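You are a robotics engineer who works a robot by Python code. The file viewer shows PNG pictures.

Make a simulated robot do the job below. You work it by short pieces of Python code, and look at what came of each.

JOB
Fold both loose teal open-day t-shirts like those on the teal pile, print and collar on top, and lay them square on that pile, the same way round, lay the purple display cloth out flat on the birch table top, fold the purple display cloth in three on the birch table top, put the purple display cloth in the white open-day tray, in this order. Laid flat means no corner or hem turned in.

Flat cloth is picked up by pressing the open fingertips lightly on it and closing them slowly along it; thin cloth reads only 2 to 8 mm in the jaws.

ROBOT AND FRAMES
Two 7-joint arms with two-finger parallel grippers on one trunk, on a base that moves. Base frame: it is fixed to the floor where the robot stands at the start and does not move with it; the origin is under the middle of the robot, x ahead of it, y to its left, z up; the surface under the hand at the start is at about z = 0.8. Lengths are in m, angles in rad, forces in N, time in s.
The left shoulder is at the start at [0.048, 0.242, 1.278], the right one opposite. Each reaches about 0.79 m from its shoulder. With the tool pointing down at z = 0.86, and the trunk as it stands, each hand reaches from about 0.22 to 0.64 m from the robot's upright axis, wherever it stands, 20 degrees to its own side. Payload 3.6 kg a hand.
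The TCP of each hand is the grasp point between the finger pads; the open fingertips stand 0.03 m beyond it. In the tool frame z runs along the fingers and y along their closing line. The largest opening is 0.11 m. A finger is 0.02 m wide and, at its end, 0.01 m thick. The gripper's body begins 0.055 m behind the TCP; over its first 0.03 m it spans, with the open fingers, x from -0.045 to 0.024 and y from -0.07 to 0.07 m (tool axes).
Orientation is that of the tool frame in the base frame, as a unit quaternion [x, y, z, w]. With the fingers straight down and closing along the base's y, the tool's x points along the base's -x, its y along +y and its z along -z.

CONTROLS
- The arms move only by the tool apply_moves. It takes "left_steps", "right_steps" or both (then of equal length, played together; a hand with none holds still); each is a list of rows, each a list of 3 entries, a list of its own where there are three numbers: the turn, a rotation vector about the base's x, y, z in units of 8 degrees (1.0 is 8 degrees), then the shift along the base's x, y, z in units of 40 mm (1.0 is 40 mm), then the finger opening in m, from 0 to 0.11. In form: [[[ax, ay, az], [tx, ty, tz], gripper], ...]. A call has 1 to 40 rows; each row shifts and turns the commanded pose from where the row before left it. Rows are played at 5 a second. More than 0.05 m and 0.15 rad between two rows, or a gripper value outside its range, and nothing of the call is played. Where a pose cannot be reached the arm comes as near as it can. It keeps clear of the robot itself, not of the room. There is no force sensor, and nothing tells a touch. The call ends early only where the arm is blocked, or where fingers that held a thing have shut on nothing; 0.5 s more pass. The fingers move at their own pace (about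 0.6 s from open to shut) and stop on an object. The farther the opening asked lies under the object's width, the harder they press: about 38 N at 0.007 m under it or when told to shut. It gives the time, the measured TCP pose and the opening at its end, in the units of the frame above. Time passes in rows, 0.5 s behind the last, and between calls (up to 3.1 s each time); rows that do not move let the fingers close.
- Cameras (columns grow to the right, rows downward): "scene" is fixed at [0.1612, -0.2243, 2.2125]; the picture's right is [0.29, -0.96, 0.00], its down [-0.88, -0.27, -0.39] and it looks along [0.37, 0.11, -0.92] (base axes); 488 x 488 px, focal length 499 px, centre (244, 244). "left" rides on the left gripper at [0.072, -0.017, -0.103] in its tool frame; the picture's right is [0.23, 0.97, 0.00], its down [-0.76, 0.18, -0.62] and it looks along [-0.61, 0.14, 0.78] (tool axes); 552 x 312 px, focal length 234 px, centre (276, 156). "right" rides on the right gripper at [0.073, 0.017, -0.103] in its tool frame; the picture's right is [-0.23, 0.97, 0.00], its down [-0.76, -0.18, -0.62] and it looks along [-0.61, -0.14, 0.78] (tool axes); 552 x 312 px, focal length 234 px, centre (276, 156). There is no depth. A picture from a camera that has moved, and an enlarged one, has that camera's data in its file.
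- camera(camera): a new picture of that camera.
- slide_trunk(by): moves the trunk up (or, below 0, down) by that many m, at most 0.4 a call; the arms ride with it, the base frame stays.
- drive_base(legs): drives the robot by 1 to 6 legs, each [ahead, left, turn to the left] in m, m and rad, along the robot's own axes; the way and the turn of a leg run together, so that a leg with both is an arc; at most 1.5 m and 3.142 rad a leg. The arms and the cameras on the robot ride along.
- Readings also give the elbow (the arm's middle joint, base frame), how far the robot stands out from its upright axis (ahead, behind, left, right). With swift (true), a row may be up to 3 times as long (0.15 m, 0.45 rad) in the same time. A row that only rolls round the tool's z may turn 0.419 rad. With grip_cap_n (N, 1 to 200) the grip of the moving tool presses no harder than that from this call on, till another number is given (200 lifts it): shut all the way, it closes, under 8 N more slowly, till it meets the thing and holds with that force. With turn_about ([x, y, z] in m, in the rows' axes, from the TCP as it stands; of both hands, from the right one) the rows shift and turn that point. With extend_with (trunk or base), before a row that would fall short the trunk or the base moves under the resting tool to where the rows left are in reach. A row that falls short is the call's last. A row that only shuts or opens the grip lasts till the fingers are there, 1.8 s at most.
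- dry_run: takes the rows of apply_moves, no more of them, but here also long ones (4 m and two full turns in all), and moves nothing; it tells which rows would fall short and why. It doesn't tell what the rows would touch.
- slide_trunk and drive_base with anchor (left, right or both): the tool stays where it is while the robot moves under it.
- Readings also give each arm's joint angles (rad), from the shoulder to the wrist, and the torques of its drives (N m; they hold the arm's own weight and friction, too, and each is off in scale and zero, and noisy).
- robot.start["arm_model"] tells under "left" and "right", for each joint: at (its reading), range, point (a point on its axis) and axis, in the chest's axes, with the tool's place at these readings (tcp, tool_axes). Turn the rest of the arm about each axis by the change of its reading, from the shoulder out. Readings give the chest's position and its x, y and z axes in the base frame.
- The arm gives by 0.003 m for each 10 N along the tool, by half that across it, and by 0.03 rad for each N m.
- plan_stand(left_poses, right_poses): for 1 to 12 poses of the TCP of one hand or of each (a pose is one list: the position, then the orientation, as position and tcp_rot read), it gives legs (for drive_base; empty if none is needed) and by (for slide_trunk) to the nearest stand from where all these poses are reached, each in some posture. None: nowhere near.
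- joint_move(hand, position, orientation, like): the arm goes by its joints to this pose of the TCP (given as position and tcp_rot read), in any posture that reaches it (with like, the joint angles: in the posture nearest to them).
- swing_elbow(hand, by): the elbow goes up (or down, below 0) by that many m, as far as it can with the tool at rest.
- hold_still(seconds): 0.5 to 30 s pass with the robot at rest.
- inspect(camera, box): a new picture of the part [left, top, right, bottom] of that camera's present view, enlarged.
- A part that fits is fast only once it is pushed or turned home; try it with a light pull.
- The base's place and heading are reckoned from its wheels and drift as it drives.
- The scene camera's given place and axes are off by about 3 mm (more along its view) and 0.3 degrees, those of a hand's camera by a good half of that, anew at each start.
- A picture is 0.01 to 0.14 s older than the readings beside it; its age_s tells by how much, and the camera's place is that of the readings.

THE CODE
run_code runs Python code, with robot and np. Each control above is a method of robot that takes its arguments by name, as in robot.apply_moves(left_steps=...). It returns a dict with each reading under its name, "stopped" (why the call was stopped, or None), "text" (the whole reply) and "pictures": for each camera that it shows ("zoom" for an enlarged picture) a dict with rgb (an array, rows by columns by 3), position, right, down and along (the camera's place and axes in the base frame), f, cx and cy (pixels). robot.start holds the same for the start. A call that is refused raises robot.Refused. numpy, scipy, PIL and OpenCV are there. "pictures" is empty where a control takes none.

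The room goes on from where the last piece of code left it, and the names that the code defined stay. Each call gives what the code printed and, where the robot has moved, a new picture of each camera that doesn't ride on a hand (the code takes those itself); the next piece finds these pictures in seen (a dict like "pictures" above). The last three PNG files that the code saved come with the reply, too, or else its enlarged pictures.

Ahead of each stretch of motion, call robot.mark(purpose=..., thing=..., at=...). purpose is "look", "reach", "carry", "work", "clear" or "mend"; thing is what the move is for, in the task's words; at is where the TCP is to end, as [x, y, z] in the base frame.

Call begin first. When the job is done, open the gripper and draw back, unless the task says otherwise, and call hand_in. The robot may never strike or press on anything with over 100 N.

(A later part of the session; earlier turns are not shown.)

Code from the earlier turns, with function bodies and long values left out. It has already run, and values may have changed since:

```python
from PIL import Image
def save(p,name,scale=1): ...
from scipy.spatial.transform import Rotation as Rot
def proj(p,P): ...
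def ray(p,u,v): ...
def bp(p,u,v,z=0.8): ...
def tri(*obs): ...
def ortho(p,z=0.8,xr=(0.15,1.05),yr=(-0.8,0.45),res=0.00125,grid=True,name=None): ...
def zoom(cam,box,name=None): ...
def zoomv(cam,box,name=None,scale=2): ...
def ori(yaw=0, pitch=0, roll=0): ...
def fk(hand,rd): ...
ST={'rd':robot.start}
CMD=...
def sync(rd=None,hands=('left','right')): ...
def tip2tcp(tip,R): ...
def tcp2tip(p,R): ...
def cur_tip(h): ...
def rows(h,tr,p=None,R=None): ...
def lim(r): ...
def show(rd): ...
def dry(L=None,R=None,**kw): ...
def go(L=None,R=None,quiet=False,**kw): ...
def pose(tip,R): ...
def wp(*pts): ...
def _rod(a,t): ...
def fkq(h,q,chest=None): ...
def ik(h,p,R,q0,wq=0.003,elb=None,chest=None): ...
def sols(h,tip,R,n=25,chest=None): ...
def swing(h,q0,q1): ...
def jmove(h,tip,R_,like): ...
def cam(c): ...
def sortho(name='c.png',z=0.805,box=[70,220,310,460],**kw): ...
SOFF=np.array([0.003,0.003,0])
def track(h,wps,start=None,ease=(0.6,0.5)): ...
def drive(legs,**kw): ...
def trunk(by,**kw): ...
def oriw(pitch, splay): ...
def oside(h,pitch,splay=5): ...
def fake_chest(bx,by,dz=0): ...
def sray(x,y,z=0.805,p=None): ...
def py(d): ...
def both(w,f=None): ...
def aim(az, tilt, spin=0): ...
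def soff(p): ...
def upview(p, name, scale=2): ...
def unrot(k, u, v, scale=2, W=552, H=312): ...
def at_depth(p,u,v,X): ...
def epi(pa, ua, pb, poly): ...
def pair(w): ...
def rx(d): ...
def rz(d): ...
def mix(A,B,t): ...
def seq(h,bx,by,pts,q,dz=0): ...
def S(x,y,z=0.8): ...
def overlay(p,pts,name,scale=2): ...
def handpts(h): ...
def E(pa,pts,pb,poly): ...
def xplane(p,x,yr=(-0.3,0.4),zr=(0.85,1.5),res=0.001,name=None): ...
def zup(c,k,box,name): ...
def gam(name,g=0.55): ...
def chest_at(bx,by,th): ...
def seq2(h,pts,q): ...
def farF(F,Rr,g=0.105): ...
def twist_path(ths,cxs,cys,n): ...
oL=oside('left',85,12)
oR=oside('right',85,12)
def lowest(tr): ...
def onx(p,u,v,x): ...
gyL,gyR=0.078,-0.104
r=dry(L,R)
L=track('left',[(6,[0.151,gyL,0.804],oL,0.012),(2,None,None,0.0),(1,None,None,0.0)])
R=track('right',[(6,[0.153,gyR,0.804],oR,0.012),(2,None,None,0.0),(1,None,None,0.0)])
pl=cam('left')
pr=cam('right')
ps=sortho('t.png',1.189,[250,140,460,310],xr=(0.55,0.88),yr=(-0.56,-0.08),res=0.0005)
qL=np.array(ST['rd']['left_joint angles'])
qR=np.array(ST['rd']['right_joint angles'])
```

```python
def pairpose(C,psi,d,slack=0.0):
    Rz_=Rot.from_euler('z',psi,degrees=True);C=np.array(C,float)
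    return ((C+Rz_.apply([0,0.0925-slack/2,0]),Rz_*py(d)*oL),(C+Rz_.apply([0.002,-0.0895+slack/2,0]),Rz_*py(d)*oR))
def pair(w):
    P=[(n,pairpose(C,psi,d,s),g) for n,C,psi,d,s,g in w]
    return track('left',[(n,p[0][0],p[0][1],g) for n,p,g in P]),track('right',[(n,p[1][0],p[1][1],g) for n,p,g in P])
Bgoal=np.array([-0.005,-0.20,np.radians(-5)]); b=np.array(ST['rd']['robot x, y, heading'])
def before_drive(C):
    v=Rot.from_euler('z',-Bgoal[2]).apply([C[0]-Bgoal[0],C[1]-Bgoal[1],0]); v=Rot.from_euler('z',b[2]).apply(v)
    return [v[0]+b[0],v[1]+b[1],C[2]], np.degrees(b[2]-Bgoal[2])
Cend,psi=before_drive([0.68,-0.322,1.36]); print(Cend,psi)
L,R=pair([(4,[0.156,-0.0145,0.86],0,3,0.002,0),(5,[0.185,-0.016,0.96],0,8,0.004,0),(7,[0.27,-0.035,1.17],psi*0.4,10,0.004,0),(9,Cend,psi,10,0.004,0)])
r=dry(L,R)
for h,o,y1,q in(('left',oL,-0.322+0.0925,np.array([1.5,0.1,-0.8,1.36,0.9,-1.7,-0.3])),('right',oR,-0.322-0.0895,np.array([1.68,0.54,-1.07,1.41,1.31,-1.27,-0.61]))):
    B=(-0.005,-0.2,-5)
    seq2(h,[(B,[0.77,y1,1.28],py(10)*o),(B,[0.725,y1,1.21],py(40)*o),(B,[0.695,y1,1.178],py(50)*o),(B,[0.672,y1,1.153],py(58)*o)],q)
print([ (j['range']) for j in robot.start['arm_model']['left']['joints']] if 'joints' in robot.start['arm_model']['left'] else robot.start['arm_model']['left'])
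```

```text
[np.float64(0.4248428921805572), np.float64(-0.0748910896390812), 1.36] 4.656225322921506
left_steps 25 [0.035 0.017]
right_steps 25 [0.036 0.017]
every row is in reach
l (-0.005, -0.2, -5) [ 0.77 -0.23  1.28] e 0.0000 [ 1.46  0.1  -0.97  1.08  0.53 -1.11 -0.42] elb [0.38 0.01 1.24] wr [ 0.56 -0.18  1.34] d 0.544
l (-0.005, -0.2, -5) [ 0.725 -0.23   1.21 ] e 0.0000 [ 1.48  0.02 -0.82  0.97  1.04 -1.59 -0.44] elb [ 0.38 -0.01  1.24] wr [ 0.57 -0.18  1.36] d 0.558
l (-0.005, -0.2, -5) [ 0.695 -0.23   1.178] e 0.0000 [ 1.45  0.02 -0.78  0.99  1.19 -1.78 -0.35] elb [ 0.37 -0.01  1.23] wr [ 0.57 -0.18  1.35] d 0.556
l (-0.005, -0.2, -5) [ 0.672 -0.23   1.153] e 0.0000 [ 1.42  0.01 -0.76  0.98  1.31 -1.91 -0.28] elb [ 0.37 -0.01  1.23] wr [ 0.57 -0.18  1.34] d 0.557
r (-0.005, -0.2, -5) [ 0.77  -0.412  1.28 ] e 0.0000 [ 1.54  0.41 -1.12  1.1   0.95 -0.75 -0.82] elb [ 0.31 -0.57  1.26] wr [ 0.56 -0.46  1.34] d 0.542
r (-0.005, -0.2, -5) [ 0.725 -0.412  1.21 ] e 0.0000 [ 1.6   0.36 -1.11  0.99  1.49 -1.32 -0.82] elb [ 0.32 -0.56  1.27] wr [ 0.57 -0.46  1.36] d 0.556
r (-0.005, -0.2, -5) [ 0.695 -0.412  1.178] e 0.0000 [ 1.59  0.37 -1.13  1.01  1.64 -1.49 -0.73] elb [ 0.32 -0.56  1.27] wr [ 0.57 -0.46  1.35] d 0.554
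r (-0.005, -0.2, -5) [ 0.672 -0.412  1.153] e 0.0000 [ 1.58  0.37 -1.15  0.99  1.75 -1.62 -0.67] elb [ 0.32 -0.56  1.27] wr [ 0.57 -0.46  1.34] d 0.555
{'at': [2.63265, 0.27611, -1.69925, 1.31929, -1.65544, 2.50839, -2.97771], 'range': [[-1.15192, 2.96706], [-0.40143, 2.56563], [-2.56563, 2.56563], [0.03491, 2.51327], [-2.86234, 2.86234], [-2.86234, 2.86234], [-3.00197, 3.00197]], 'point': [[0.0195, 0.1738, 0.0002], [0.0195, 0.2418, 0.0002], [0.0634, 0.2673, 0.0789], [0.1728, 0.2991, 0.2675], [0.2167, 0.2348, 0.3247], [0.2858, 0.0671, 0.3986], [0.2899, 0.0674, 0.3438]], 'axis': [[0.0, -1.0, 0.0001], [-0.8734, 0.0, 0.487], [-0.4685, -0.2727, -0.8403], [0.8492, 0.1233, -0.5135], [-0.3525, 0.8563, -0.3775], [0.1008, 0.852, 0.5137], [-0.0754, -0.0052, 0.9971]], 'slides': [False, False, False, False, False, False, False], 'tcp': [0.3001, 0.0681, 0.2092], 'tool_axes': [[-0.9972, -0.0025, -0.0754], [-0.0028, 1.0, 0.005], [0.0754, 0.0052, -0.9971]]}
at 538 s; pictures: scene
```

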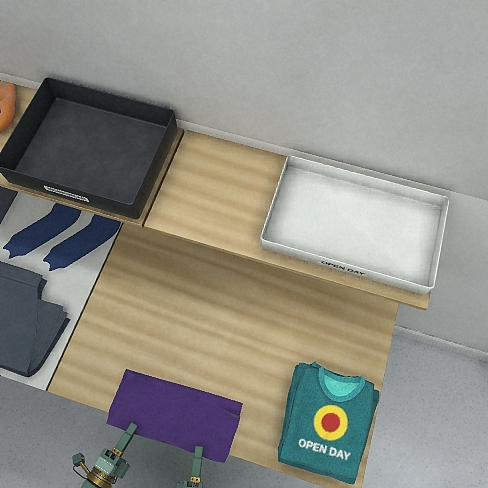

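```python
robot.mark(purpose='carry',thing='purple display cloth',at=[float(v) for v in L[-1][0]])
go(L,R)
pl=cam('left'); pr=cam('right')
kl=upview(pl,'l.png'); kr=upview(pr,'r.png'); gam('l.png',0.7); gam('r.png',0.7)
zoomv('scene',[130,220,330,420],'z.png'); gam('z.png',0.7)
```

```text
l tip [0.4186 0.0143 1.3591] err [ 1.1 -0.9 -0.9] rerr 0.005 g 0.0029 elb [0.093, 0.2241, 1.22] q [1.393, 0.051, -0.696, 1.485, 0.635, -1.649, -0.391]
r tip [ 0.4357 -0.1616  1.3599] err [ 1.8  0.2 -0.1] rerr 0.004 g 0.0025 elb [0.0369, -0.424, 1.3381] q [1.866, 0.66, -1.449, 1.534, 1.101, -0.915, -0.414]
t 544.0 stopped None chest [-0.2365, -0.0118, 1.2789] base [-0.2638, -0.0119, -0.007]
at 544 s; pictures: scene, l.png, r.png, z.png
```

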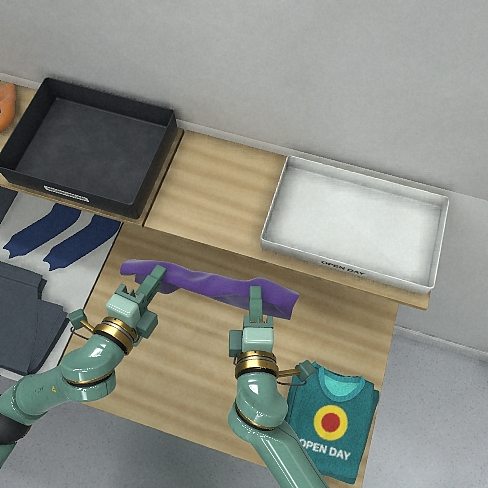

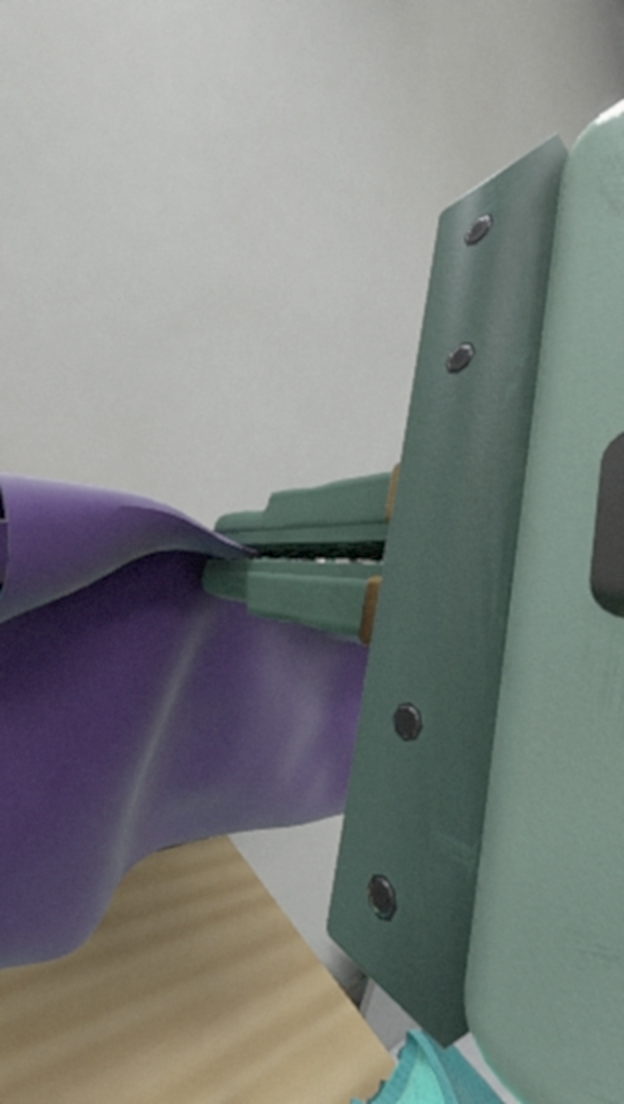

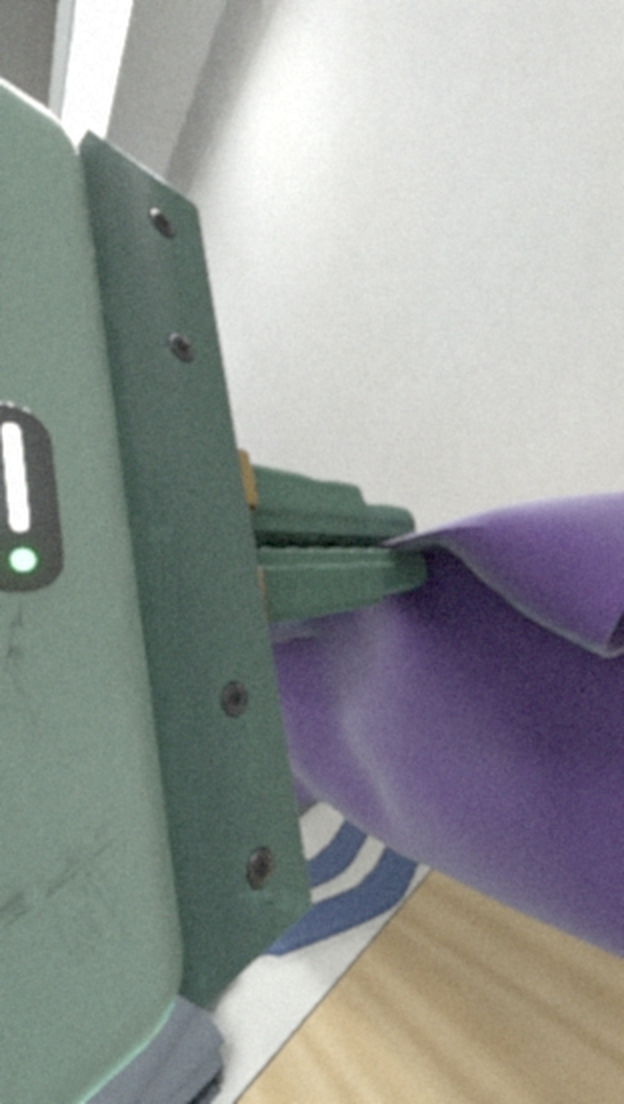

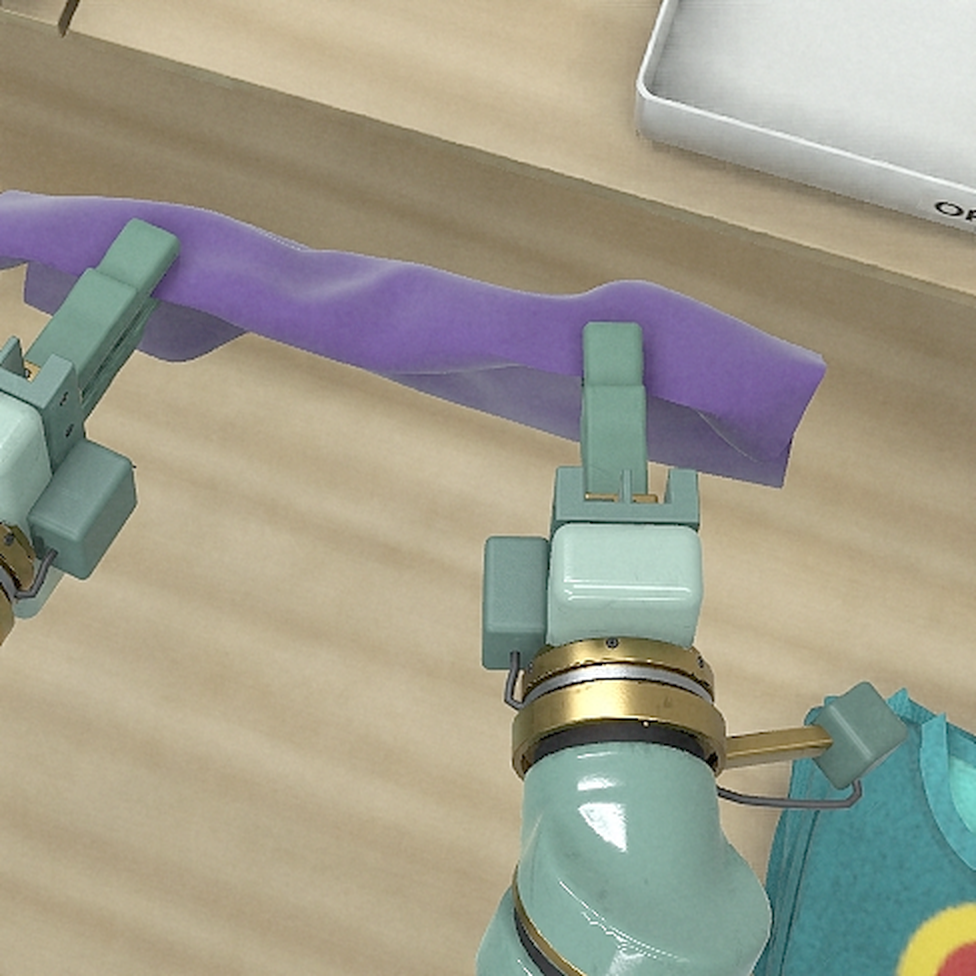

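```python
pz=robot.inspect(camera='scene',box=[130,220,330,420])['pictures']['zoom']; pz=dict(pz); pz['position']=np.array(pz['position'])+SOFF
print(np.asarray(pz['rgb']).shape)
for (u,v) in [(783,487),(580,440),(400,376),(180,360),(25,303)]:
    print('scene',(u,v),[bp(pz,u/2,v/2,z).round(3) for z in (1.22,1.24)])
for (u,v) in [(50,962),(180,845),(340,815)]:
    uu,vv=unrot(kl,u,v); print('L',[bp(pl,uu,vv,z).round(3) for z in(1.22,1.24,1.26)])
for (u,v) in [(620,952),(480,890),(400,845),(300,790)]:
    uu,vv=unrot(kr,u,v); print('R',[bp(pr,uu,vv,z).round(3) for z in(1.22,1.24,1.26)])
```

```text
(488, 488, 3)
scene (783, 487) [array([ 0.433, -0.238,  1.22 ]), array([ 0.428, -0.238,  1.24 ])]
scene (580, 440) [array([ 0.428, -0.152,  1.22 ]), array([ 0.423, -0.153,  1.24 ])]
scene (400, 376) [array([ 0.433, -0.071,  1.22 ]), array([ 0.427, -0.074,  1.24 ])]
scene (180, 360) [array([0.412, 0.021, 1.22 ]), array([0.407, 0.016, 1.24 ])]
scene (25, 303) [array([0.417, 0.093, 1.22 ]), array([0.412, 0.087, 1.24 ])]
L [array([0.416, 0.027, 1.22 ]), array([0.4  , 0.037, 1.24 ]), array([0.384, 0.047, 1.26 ])]
L [array([ 0.448, -0.036,  1.22 ]), array([ 0.428, -0.018,  1.24 ]), array([0.408, 0.   , 1.26 ])]
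L [array([ 0.441, -0.145,  1.22 ]), array([ 0.422, -0.112,  1.24 ]), array([ 0.403, -0.08 ,  1.26 ])]
R [array([ 0.446, -0.183,  1.22 ]), array([ 0.431, -0.194,  1.24 ]), array([ 0.416, -0.205,  1.26 ])]
R [array([ 0.445, -0.133,  1.22 ]), array([ 0.43 , -0.151,  1.24 ]), array([ 0.415, -0.168,  1.26 ])]
R [array([ 0.448, -0.086,  1.22 ]), array([ 0.433, -0.109,  1.24 ]), array([ 0.417, -0.133,  1.26 ])]
R [array([0.454, 0.012, 1.22 ]), array([ 0.438, -0.024,  1.24 ]), array([ 0.422, -0.06 ,  1.26 ])]
at 544 s; pictures: 856_zoom.png
```

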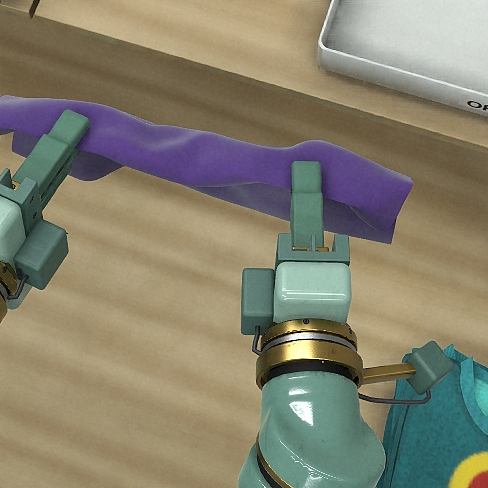

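```python
b=np.array(ST['rd']['robot x, y, heading']); dth=Bgoal[2]-b[2]
v=Rot.from_euler('z',-b[2]-dth/2).apply([Bgoal[0]-0.004-b[0],Bgoal[1]-b[1],0]); print(v,dth)
robot.mark(purpose='carry',thing='purple display cloth',at=[0.65,-0.225,1.368])
rd=drive([[float(v[0]),float(v[1]),float(dth)]])
print(rd['text'])
print(cur_tip('left'),cur_tip('right'))
pl=cam('left'); pr=cam('right')
kl=upview(pl,'l.png'); kr=upview(pr,'r.png'); gam('l.png',0.8); gam('r.png',0.8)
zoomv('scene',[240,120,470,350],'z.png'); gam('z.png',0.8)
```

```text
[ 0.26337951 -0.175886    0.        ] -0.08026646259971647
l tip [ 0.6749 -0.2269  1.3589] err [0. 0. 0.] rerr 0.000 g 0.0029 elb [0.367, 0.009, 1.2201] q [1.393, 0.051, -0.696, 1.485, 0.635, -1.649, -0.391]
r tip [ 0.6775 -0.4033  1.3596] err [0. 0. 0.] rerr 0.000 g 0.0025 elb [0.259, -0.6329, 1.338] q [1.866, 0.658, -1.449, 1.536, 1.1, -0.916, -0.412]
t 548.7 stopped None chest [0.02, -0.2005, 1.2786] base [-0.0086, -0.1947, -0.091]
time: 548.7
left_position: [0.6466, -0.2206, 1.3665]
left_tcp_rot: [0.608, 0.508, 0.372, 0.484]
left_grip_width: 0.0029
left_joint angles: [1.393, 0.051, -0.696, 1.485, 0.635, -1.649, -0.391]
left_joint torques: [17.79, -0.55, 3.62, 2.03, -0.62, 0.33, -0.11]
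left_elbow: [0.367, 0.009, 1.2201]
right_position: [0.6492, -0.4097, 1.3673]
right_tcp_rot: [0.609, -0.507, 0.372, -0.484]
right_grip_width: 0.0025
right_joint angles: [1.866, 0.658, -1.449, 1.536, 1.1, -0.916, -0.412]
right_joint torques: [16.3, -1.3, 7.44, -1.49, -0.42, 0.38, -0.09]
right_elbow: [0.259, -0.6329, 1.338]
trunk travel left (down, up): [-0.392, 0.371]
robot x, y, heading: [-0.0086, -0.1947, -0.091]
stands out: [0.71, 0.31, 0.31, 0.48]
chest position: [0.02, -0.2005, 1.2786]
chest axes: [[0.993, -0.0884, -0.0783], [0.0887, 0.9961, 0.0003], [0.078, -0.0072, 0.9969]]
[ 0.67491246 -0.22691544  1.35885018] [ 0.67750003 -0.40333451  1.35964566]
at 550 s; pictures: scene, l.png, r.png, z.png
```

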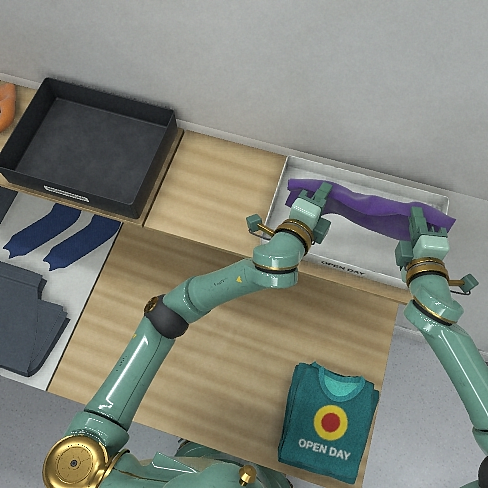

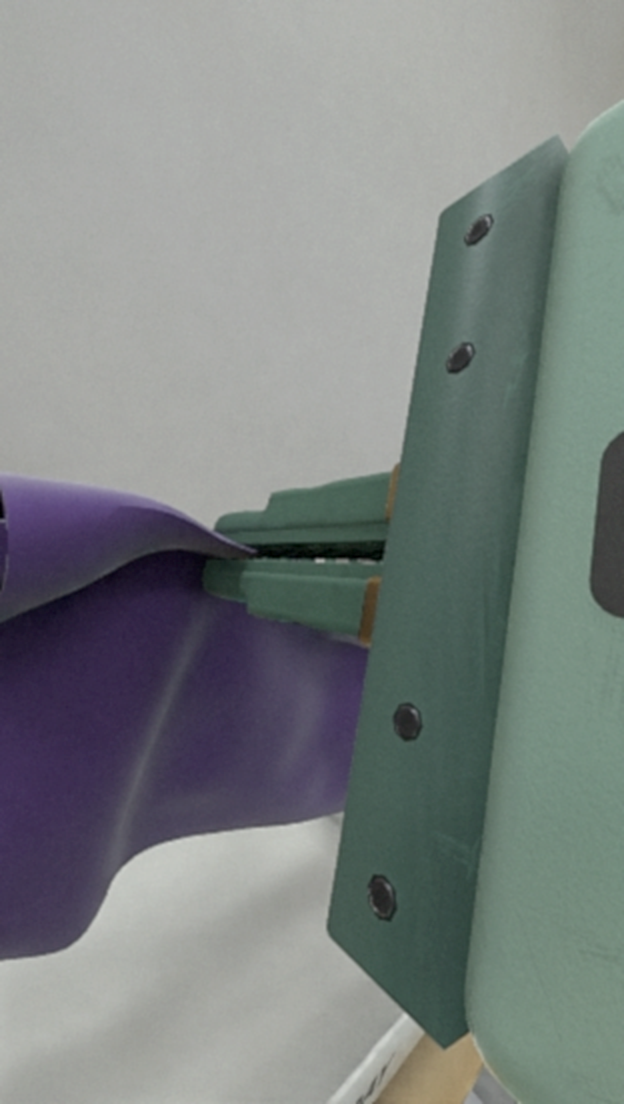

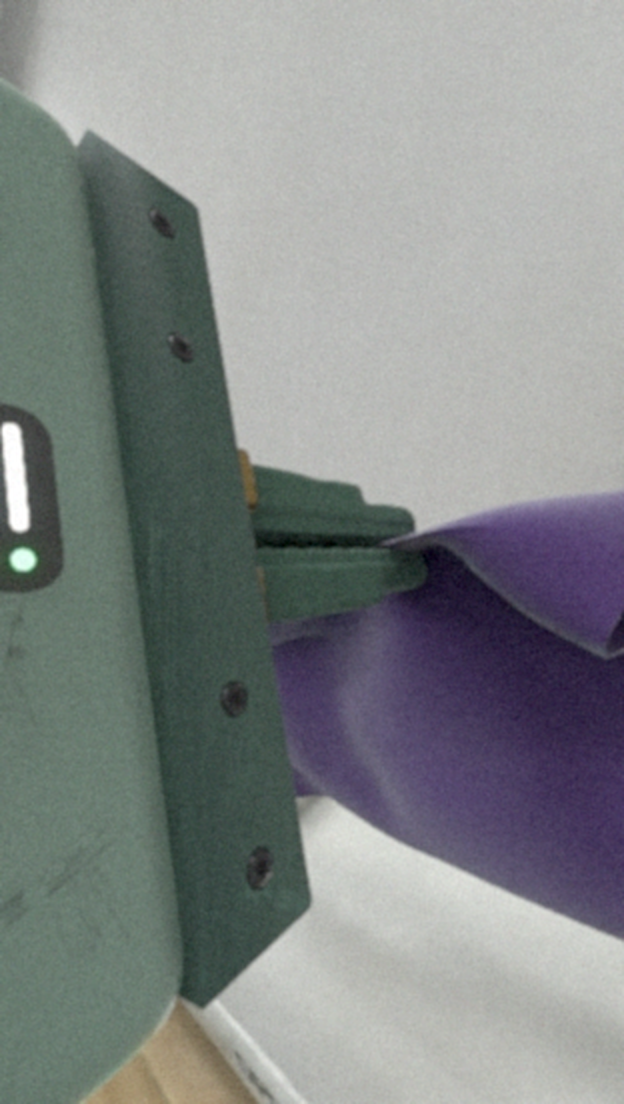

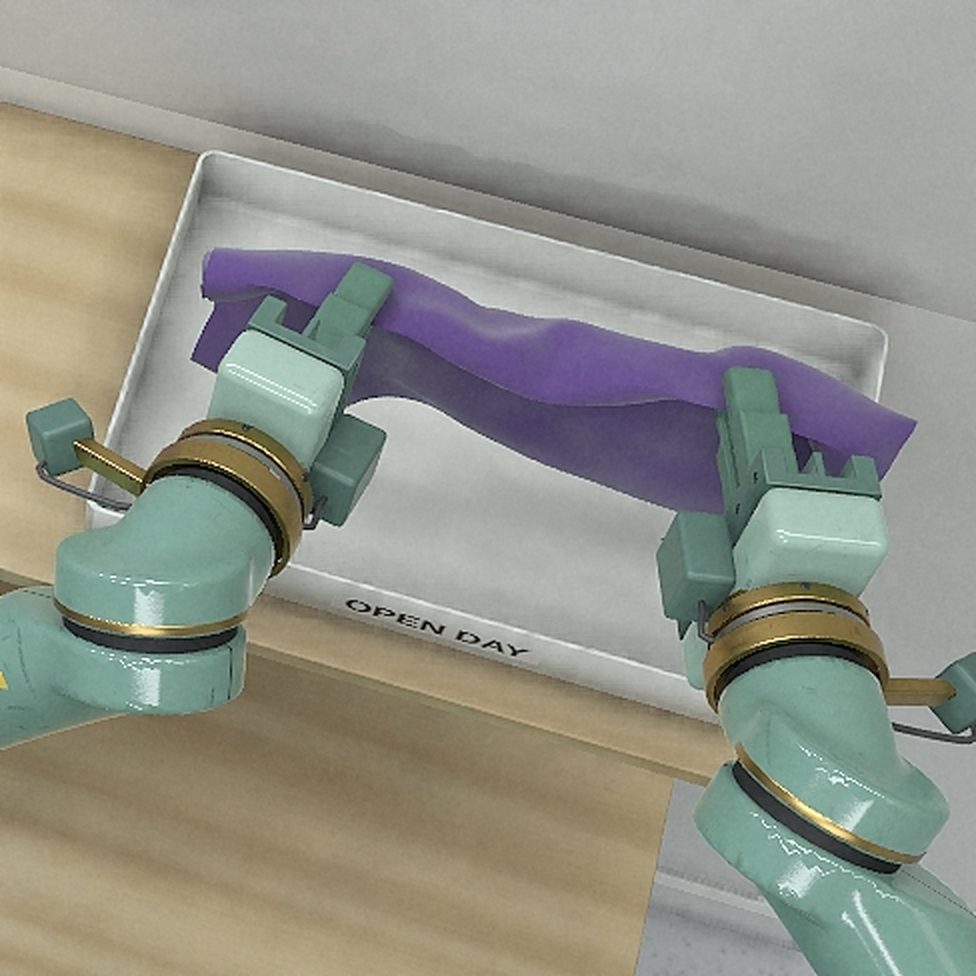

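```python
pz=robot.inspect(camera='scene',box=[240,120,470,350])['pictures']['zoom']; pz=dict(pz); pz['position']=np.array(pz['position'])+SOFF
for h,pts in(('left',[(358,262),(392,277)]),('right',[(727,367),(770,371)])):
    Rr=CMD[h]['R'];p=CMD[h]['p'];yv=Rr.apply([0,1,0]);s=np.sign(yv[2])
    mod=[(p+Rr.apply([sx*0.01,s*0.008,0.029])) for sx in(-1,1)]
    print(h,'model',np.round(mod,4).tolist(),'scene',[bp(pz,u/2,v/2,mod[0][2]).round(4) for u,v in pts])
print('cloth ends',[bp(pz,u/2,v/2,z).round(3) for u,v,z in[(207,250,1.35),(203,295,1.35),(192,360,1.235),(916,423,1.345)]])
print('bottom',[bp(pz,u/2,v/2,1.235).round(3) for u,v in[(355,402),(400,396),(500,440),(600,485),(710,513)]])
zup('left',kl,[280,960,520,1104],'l.png'); zup('right',kr,[120,960,360,1104],'r.png')
for (u,v) in [(330,1100),(370,1055),(405,1016)]:
    uu,vv=unrot(kl,u,v); print('L rim',[bp(pl,uu,vv,z).round(3) for z in(1.18,1.189,1.20)])
for (u,v) in [(210,1004),(255,1052),(303,1100)]:
    uu,vv=unrot(kr,u,v); print('R rim',[bp(pr,uu,vv,z).round(3) for z in(1.18,1.189,1.20)])
```

```text
left model [[0.674, -0.2366, 1.3672], [0.6781, -0.2171, 1.3664]] scene [array([ 0.677 , -0.2286,  1.3672]), array([ 0.6738, -0.2453,  1.3672])]
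right model [[0.6765, -0.3936, 1.368], [0.6807, -0.4132, 1.3673]] scene [array([ 0.6719, -0.3989,  1.368 ]), array([ 0.6755, -0.4176,  1.368 ])]
cloth ends [array([ 0.673, -0.16 ,  1.35 ]), array([ 0.649, -0.164,  1.35 ]), array([ 0.675, -0.161,  1.235]), array([ 0.682, -0.491,  1.345])]
bottom [array([ 0.676, -0.247,  1.235]), array([ 0.686, -0.269,  1.235]), array([ 0.677, -0.323,  1.235]), array([ 0.667, -0.377,  1.235]), array([ 0.668, -0.432,  1.235])]
L rim [array([ 0.607, -0.306,  1.18 ]), array([ 0.604, -0.297,  1.189]), array([ 0.602, -0.287,  1.2  ])]
L rim [array([ 0.606, -0.334,  1.18 ]), array([ 0.604, -0.324,  1.189]), array([ 0.602, -0.312,  1.2  ])]
L rim [array([ 0.606, -0.364,  1.18 ]), array([ 0.604, -0.353,  1.189]), array([ 0.601, -0.34 ,  1.2  ])]
R rim [array([ 0.609, -0.254,  1.18 ]), array([ 0.607, -0.265,  1.189]), array([ 0.604, -0.279,  1.2  ])]
R rim [array([ 0.61 , -0.294,  1.18 ]), array([ 0.608, -0.304,  1.189]), array([ 0.605, -0.315,  1.2  ])]
R rim [array([ 0.612, -0.326,  1.18 ]), array([ 0.609, -0.334,  1.189]), array([ 0.607, -0.344,  1.2  ])]
at 550 s; pictures: l.png, r.png
```

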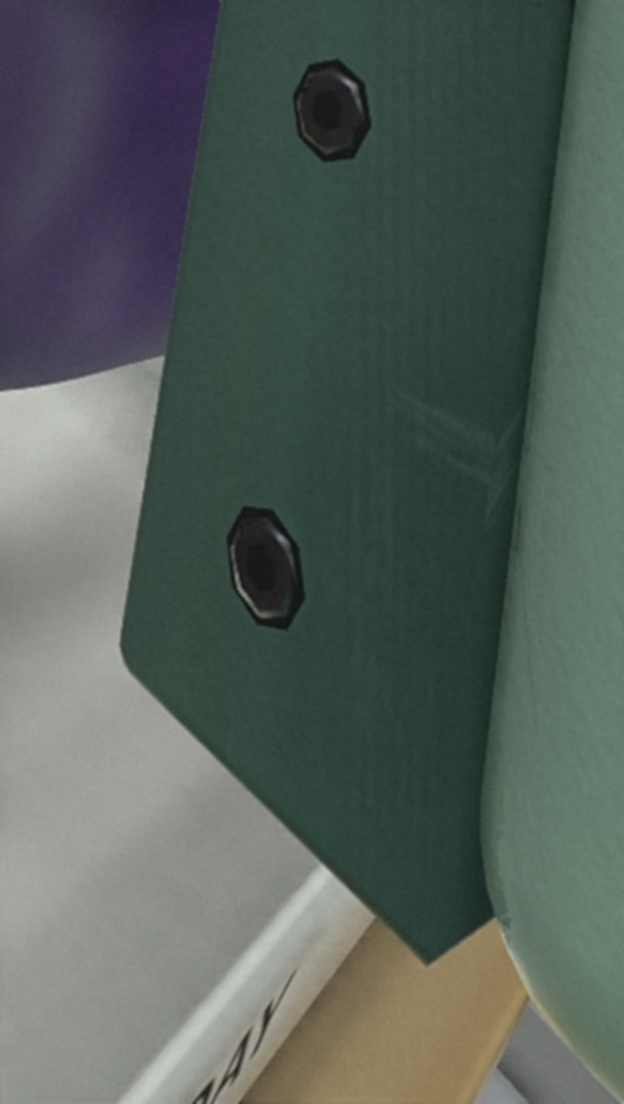

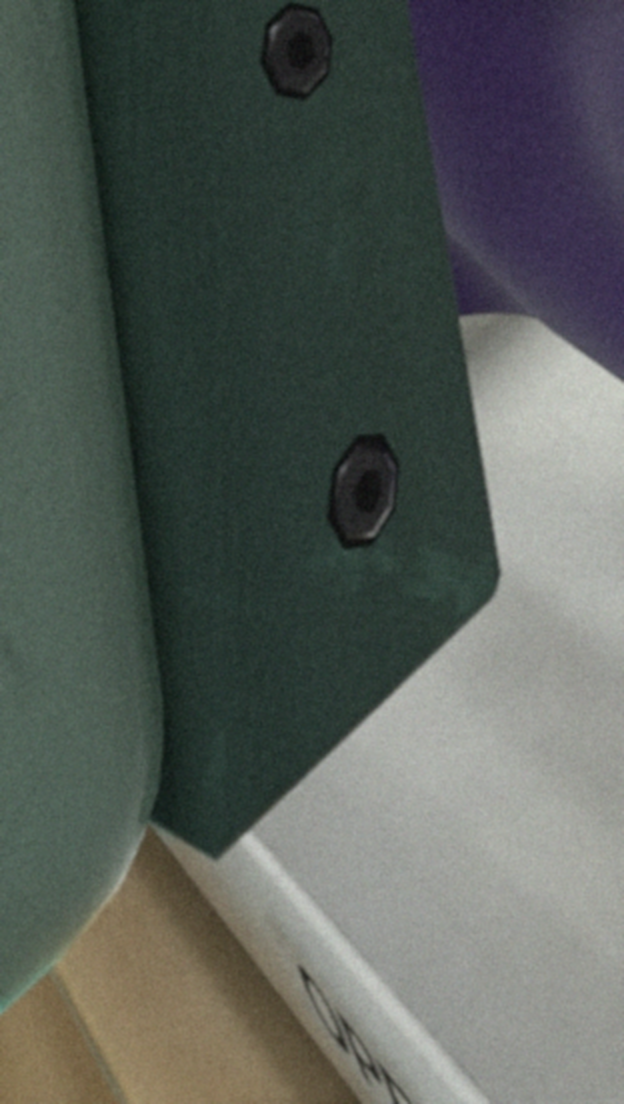

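```python
tyL,tyR=-0.2195,-0.4038
def tray(w):
    return (track('left',[(n,[x,tyL,z],py(d)*oL,g) for n,x,z,d,g in w]),track('right',[(n,[x+0.003,tyR,z],py(d)*oR,g) for n,x,z,d,g in w]))
L,R=tray([(7,0.76,1.335,10,0),(6,0.797,1.295,10,0)])
def tray_from(w,x0,z0,d0):
    return (track('left',[(n,[x,tyL,z],py(d)*oL,g) for n,x,z,d,g in w],start=([x0,tyL,z0],py(d0)*oL,0)),track('right',[(n,[x+0.003,tyR,z],py(d)*oR,g) for n,x,z,d,g in w],start=([x0+0.003,tyR,z0],py(d0)*oR,0)))
W2=[(3,0.788,1.272,14,0),(4,0.755,1.243,27,0),(5,0.712,1.203,43,0),(4,0.680,1.175,53,0),(4,0.659,1.161,57,0)]
L2,R2=tray_from(W2,0.797,1.295,10)
r=dry(L+L2,R+R2)
def clear_rim(tr):
    out=[]
    g=np.array([[x,y,z] for x in(-0.045,0.024) for y in np.linspace(-0.07,0.07,29) for z in np.linspace(-0.055,-0.13,8)]+[[x,y,z] for x in(-0.01,0.01) for y in(-0.02,0.02) for z in np.linspace(0.02,-0.055,16)])
    for p,Rr,_ in tr:
        P=Rr.apply(g)+p; dx=np.abs(P[:,0]-0.603)-0.005; dz=P[:,2]-1.191
        out.append(np.hypot(np.maximum(dx,0),np.maximum(dz,0)).min())
    return np.round(out,3)
print(clear_rim(L+L2)); print(clear_rim(R+R2))
```

```text
left_steps 33 [0.015 0.057]
right_steps 33 [0.015 0.057]
every row is in reach
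[0.119 0.116 0.113 0.112 0.111 0.11  0.108 0.105 0.099 0.093 0.088 0.082
 0.079 0.076 0.07  0.065 0.064 0.061 0.057 0.052 0.046 0.039 0.032 0.027
 0.024 0.02  0.018 0.019 0.021 0.022 0.019 0.014 0.011]
[0.12  0.117 0.114 0.113 0.111 0.11  0.109 0.105 0.1   0.094 0.088 0.083
 0.08  0.077 0.071 0.066 0.065 0.062 0.058 0.053 0.047 0.041 0.034 0.028
 0.024 0.02  0.017 0.017 0.019 0.02  0.021 0.017 0.014]
at 550 s; pictures: scene
```

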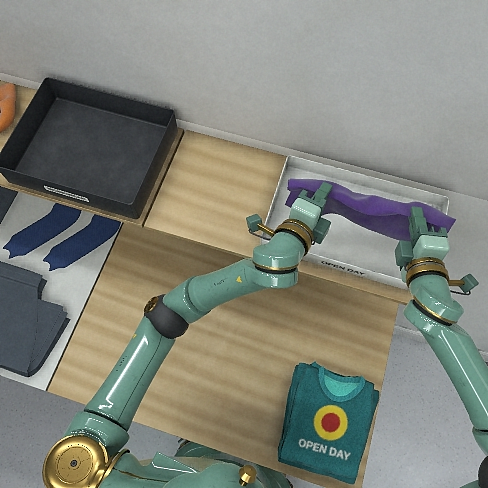

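```python
robot.mark(purpose='carry',thing='purple display cloth',at=[float(v) for v in L[-1][0]])
go(L,R)
pl=cam('left'); pr=cam('right')
kl=upview(pl,'l.png'); kr=upview(pr,'r.png'); gam('l.png',0.8); gam('r.png',0.8)
pz=zoomv('scene',[260,110,480,330],'z.png'); gam('z.png',0.8)
```

```text
l tip [ 0.7961 -0.2188  1.2947] err [-0.9  0.7 -0.3] rerr 0.002 g 0.0029 elb [0.3679, -0.013, 1.2519] q [1.503, -0.012, -0.805, 0.82, 0.473, -0.972, -0.641]
r tip [ 0.799  -0.4037  1.2955] err [-1.   0.1  0.5] rerr 0.004 g 0.0025 elb [0.3169, -0.53, 1.3079] q [1.737, 0.288, -1.452, 0.764, 1.272, -0.527, -1.005]
t 552.9 stopped None chest [0.0196, -0.2, 1.2787] base [-0.0086, -0.1947, -0.091]
at 553 s; pictures: scene, l.png, r.png, z.png
```

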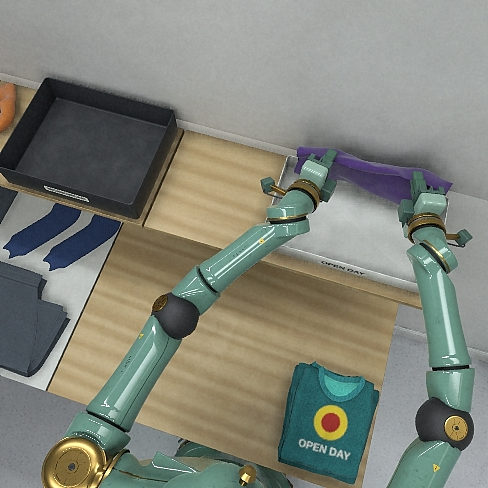

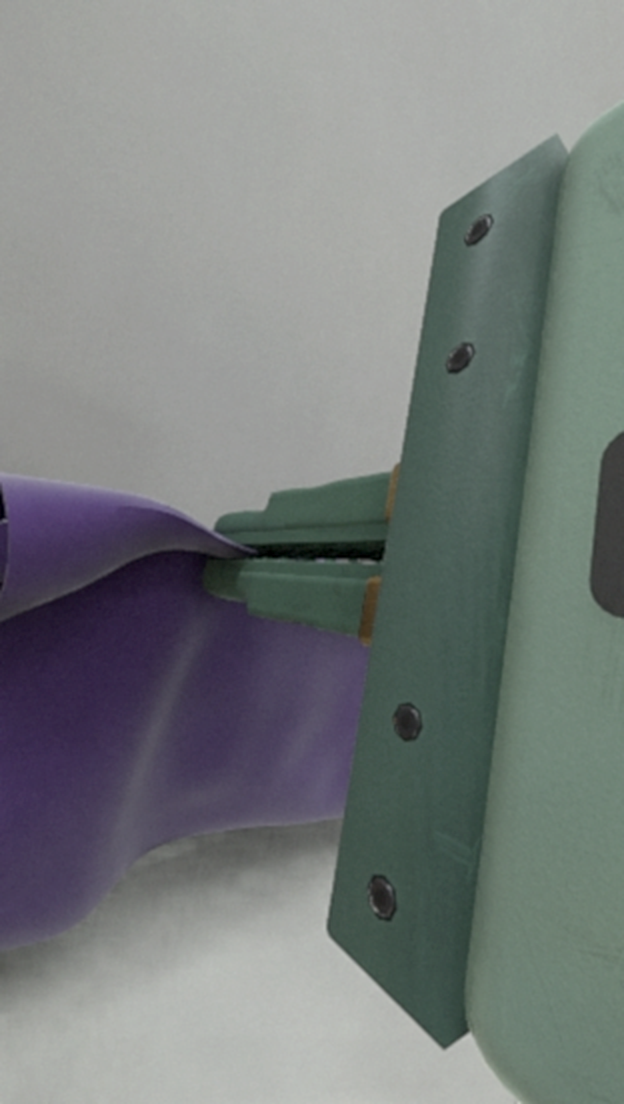

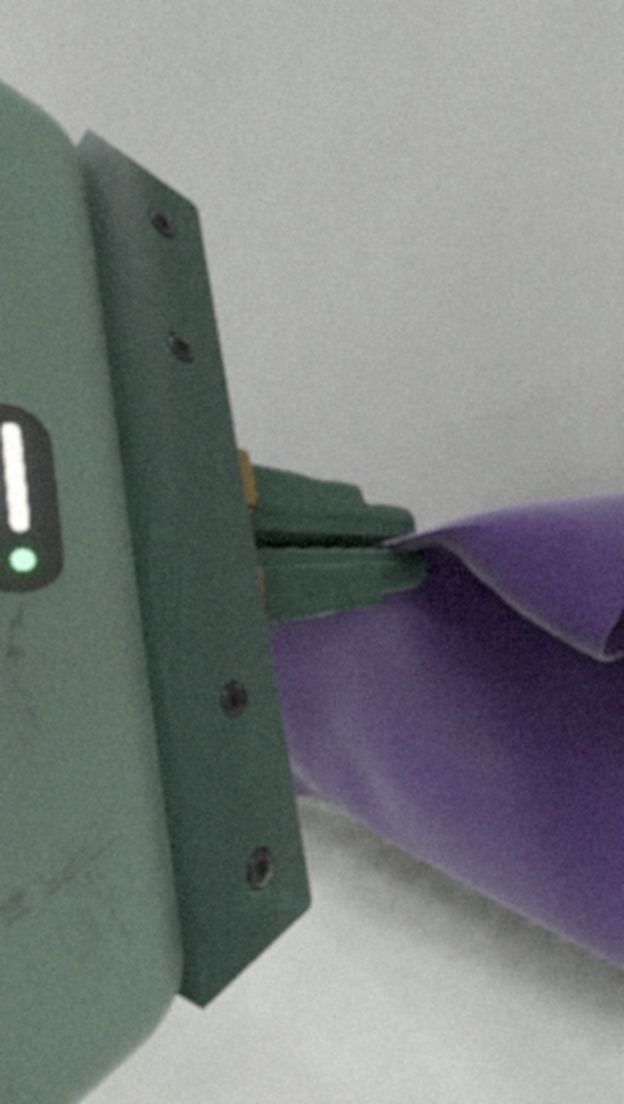

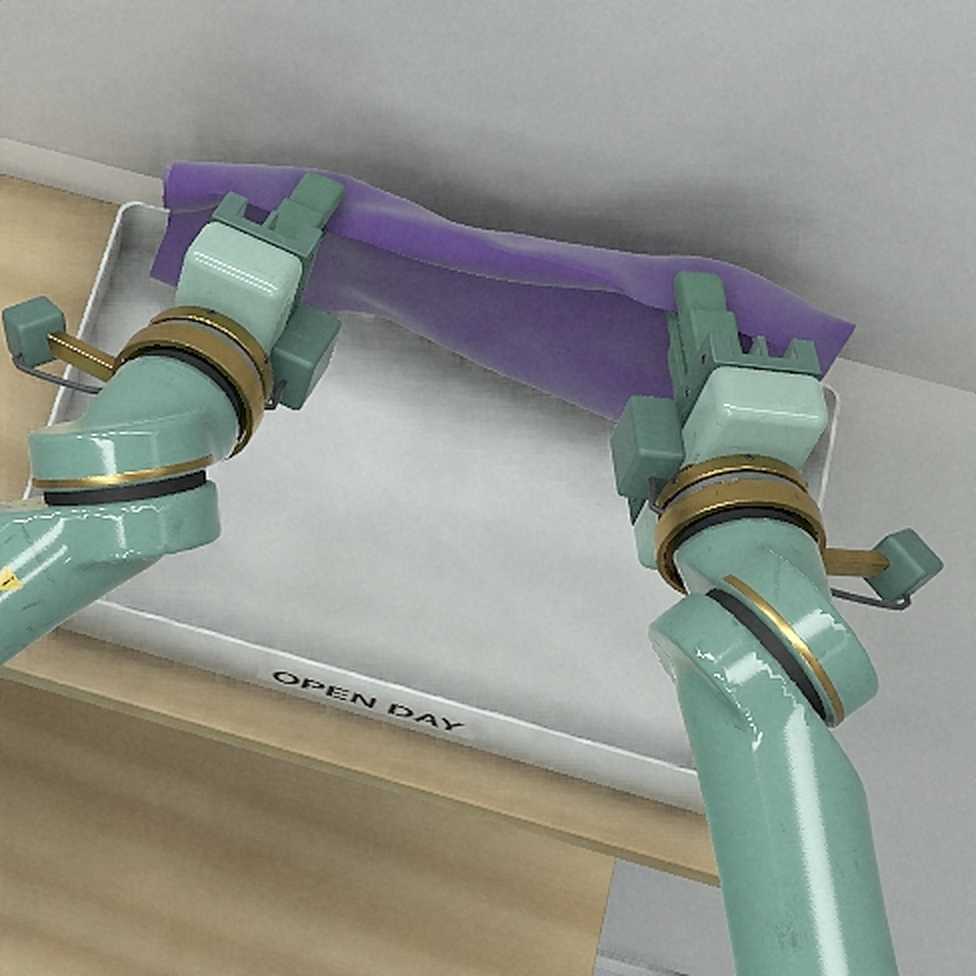

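```python
pz=dict(pz); pz['position']=np.array(pz['position'])+SOFF
print([bp(pz,u/2,v/2,z).round(3) for u,v,z in[(150,273,1.168),(172,163,1.285),(855,326,1.28),(320,312,1.168),(610,416,1.16)]])
L,R=tray([(3,0.787,1.273,14,0),(4,0.753,1.244,27,0),(5,0.710,1.204,43,0)])
robot.mark(purpose='carry',thing='purple display cloth',at=[float(v) for v in L[-1][0]])
go(L,R)
pl=cam('left'); pr=cam('right')
kl=upview(pl,'l.png'); kr=upview(pr,'r.png'); gam('l.png',0.8); gam('r.png',0.8)
pz=zoomv('scene',[260,110,480,330],'z.png'); gam('z.png',0.8)
```

```text
[array([ 0.804, -0.153,  1.168]), array([ 0.796, -0.155,  1.285]), array([ 0.805, -0.493,  1.28 ]), array([ 0.807, -0.247,  1.168]), array([ 0.795, -0.41 ,  1.16 ])]
l tip [ 0.7108 -0.2182  1.2048] err [0.7 1.3 0.8] rerr 0.005 g 0.0028 elb [0.3641, -0.017, 1.2271] q [1.403, -0.042, -0.607, 0.998, 0.946, -1.728, -0.48]
r tip [ 0.7128 -0.4033  1.2041] err [-0.2  0.5  0.2] rerr 0.001 g 0.0025 elb [0.305, -0.5589, 1.3149] q [1.761, 0.387, -1.478, 0.97, 1.747, -1.176, -0.813]
t 556.9 stopped None chest [0.0196, -0.1997, 1.28] base [-0.0086, -0.1947, -0.091]
at 557 s; pictures: scene, l.png, r.png, z.png
```

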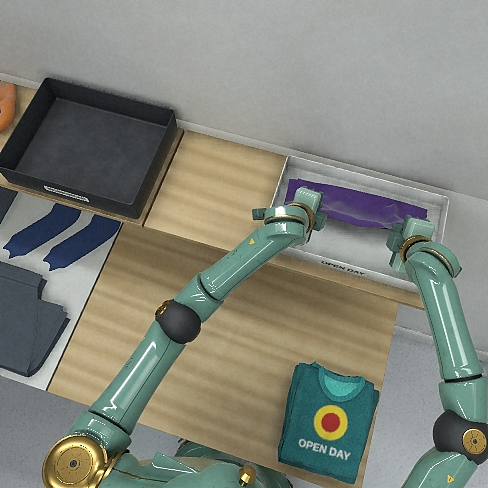

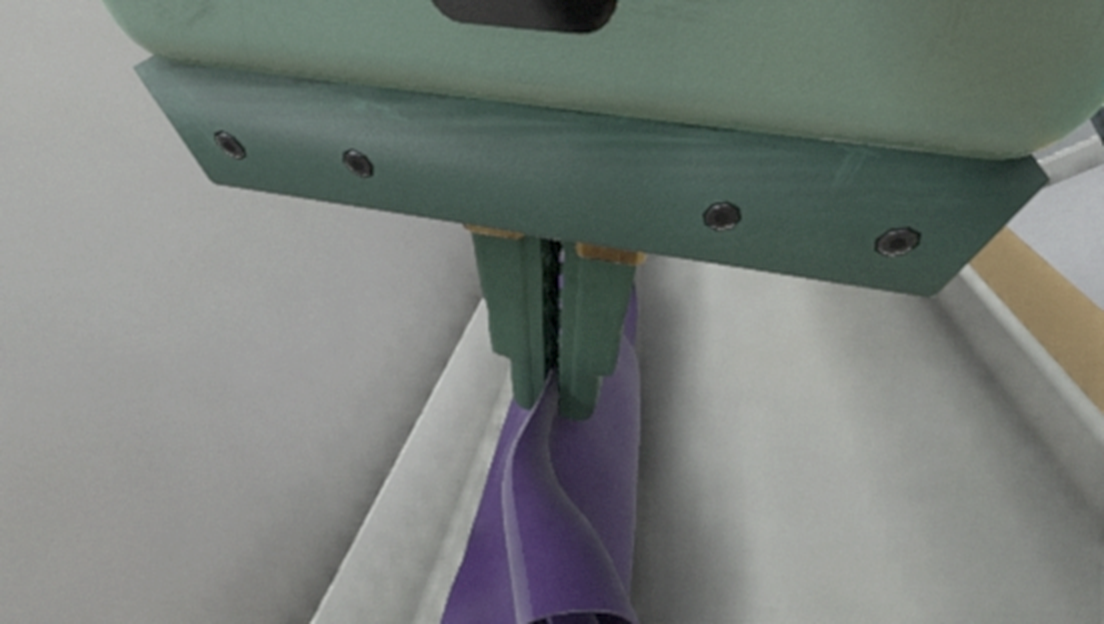

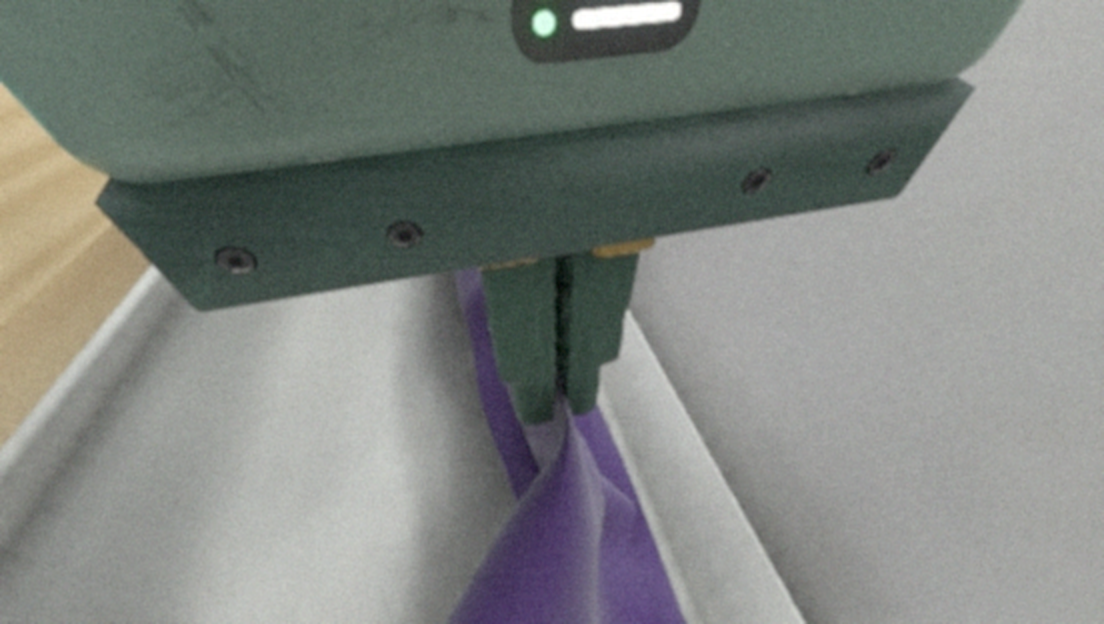

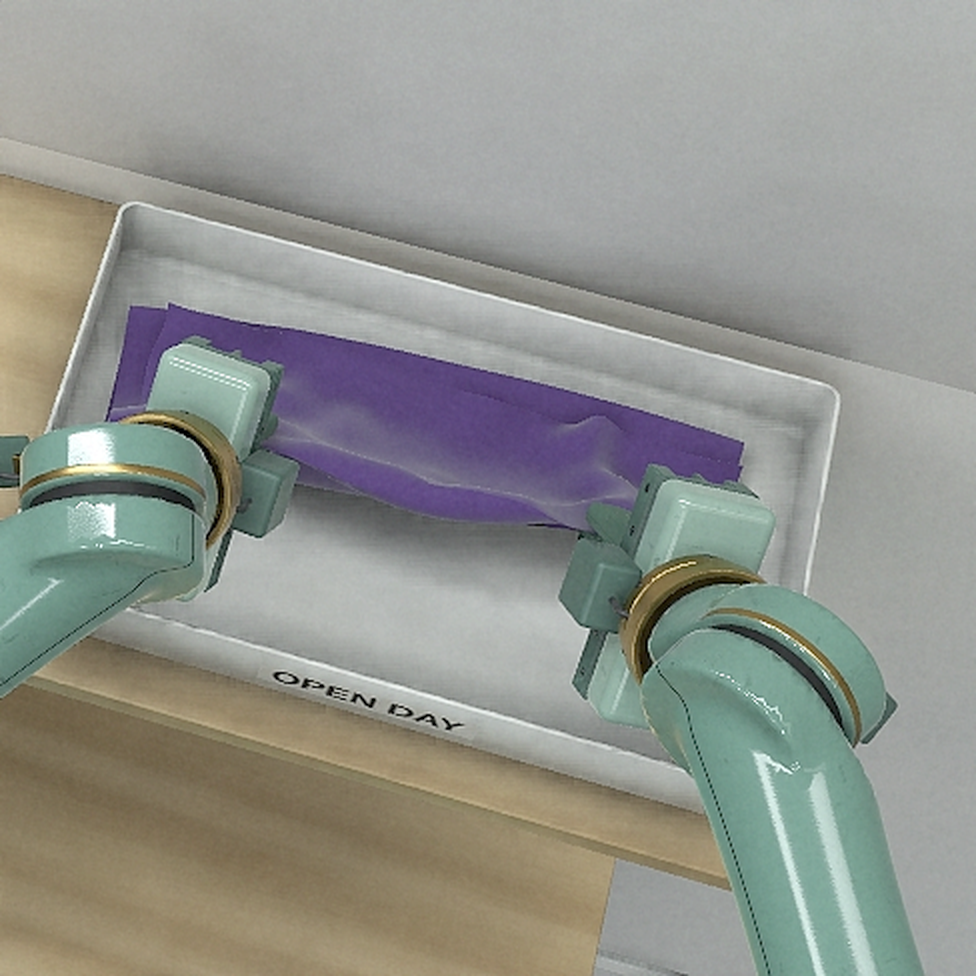

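```python
pz=dict(pz); pz['position']=np.array(pz['position'])+SOFF
for z in (1.135,1.145,1.155):
    print(z,'scene',[bp(pz,u/2,v/2,z).round(3)[:2] for u,v in[(131,307),(250,322),(400,350),(600,400),(743,442)]])
    print('   L',[bp(pl,*unrot(kl,u,v),z).round(3)[:2] for u,v in[(510,405),(478,510),(441,620)]],'R',[bp(pr,*unrot(kr,u,v),z).round(3)[:2] for u,v in[(598,410),(640,505),(686,620)]])
    print('   near floor edge L',[bp(pl,*unrot(kl,u,v),z).round(3)[:2] for u,v in[(945,330),(1020,440),(1090,540)]])
print('rim L near',[bp(pl,*unrot(kl,u,v),1.189).round(3) for u,v in[(965,272),(1100,440)]],'far',[bp(pl,*unrot(kl,u,v),1.189).round(3) for u,v in[(482,300),(312,620)]])
print('rim R near',[bp(pr,*unrot(kr,u,v),1.189).round(3) for u,v in[(155,275),(3,465)]],'far',[bp(pr,*unrot(kr,u,v),1.189).round(3) for u,v in[(632,312),(802,620)]])
```

```text
1.135 scene [array([ 0.8  , -0.146]), array([ 0.81 , -0.212]), array([ 0.817, -0.296]), array([ 0.818, -0.408]), array([ 0.815, -0.487])]
   L [array([ 0.83 , -0.311]), array([ 0.826, -0.236]), array([ 0.825, -0.183])] R [array([ 0.834, -0.314]), array([ 0.841, -0.38 ]), array([ 0.844, -0.437])]
   near floor edge L [array([ 0.607, -0.259]), array([ 0.607, -0.215]), array([ 0.606, -0.189])]
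1.145 scene [array([ 0.794, -0.147]), array([ 0.804, -0.212]), array([ 0.811, -0.295]), array([ 0.812, -0.406]), array([ 0.809, -0.484])]
   L [array([ 0.816, -0.298]), array([ 0.812, -0.228]), array([ 0.811, -0.179])] R [array([ 0.82 , -0.327]), array([ 0.826, -0.388]), array([ 0.828, -0.442])]
   near floor edge L [array([ 0.608, -0.249]), array([ 0.608, -0.208]), array([ 0.607, -0.184])]
1.155 scene [array([ 0.788, -0.148]), array([ 0.798, -0.212]), array([ 0.804, -0.295]), array([ 0.806, -0.404]), array([ 0.803, -0.482])]
   L [array([ 0.802, -0.285]), array([ 0.798, -0.22 ]), array([ 0.797, -0.174])] R [array([ 0.805, -0.34 ]), array([ 0.811, -0.397]), array([ 0.813, -0.446])]
   near floor edge L [array([ 0.609, -0.24 ]), array([ 0.609, -0.202]), array([ 0.608, -0.179])]
rim L near [array([ 0.604, -0.222,  1.189]), array([ 0.604, -0.177,  1.189])] far [array([ 0.828, -0.364,  1.189]), array([ 0.829, -0.163,  1.189])]
rim R near [array([ 0.608, -0.397,  1.189]), array([ 0.608, -0.447,  1.189])] far [array([ 0.835, -0.268,  1.189]), array([ 0.838, -0.458,  1.189])]
at 557 s; pictures: none, as the robot has not moved
```

```python
L=track('left',[(4,[0.680,tyL,1.177],py(53)*oL,0),(4,[0.660,tyL,1.161],py(56)*oL,0)])
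R=track('right',[(4,[0.684,tyR-0.001,1.178],py(53)*oR,0),(4,[0.665,tyR-0.001,1.162],py(56)*oR,0)])
r=dry(L,R); print(clear_rim(L),clear_rim(R))
if 'every row' in r['text']:
    robot.mark(purpose='carry',thing='purple display cloth',at=[float(v) for v in L[-1][0]])
    go(L,R)
    pl=cam('left'); pr=cam('right')
    kl=upview(pl,'l.png'); kr=upview(pr,'r.png'); gam('l.png',0.8); gam('r.png',0.8)
    pz=zoomv('scene',[250,130,470,350],'z.png'); gam('z.png',0.8)
```

```text
left_steps 8 [0.01  0.044]
right_steps 8 [0.01  0.044]
every row is in reach
[0.024 0.021 0.021 0.023 0.022 0.02  0.014 0.011] [0.024 0.021 0.02  0.022 0.021 0.021 0.019 0.016]
l tip [ 0.6609 -0.2187  1.1615] err [0.8 0.7 0.5] rerr 0.006 g 0.0028 elb [0.3593, -0.0191, 1.2043] q [1.328, -0.054, -0.559, 1.086, 1.154, -2.04, -0.283]
r tip [ 0.6649 -0.4046  1.1626] err [-0.1  0.1  0.6] rerr 0.004 g 0.0025 elb [0.2999, -0.5721, 1.314] q [1.765, 0.433, -1.532, 1.054, 1.939, -1.368, -0.709]
t 559.1 stopped None chest [0.0196, -0.2, 1.2797] base [-0.0086, -0.1946, -0.091]
at 559 s; pictures: scene, l.png, r.png, z.png
```

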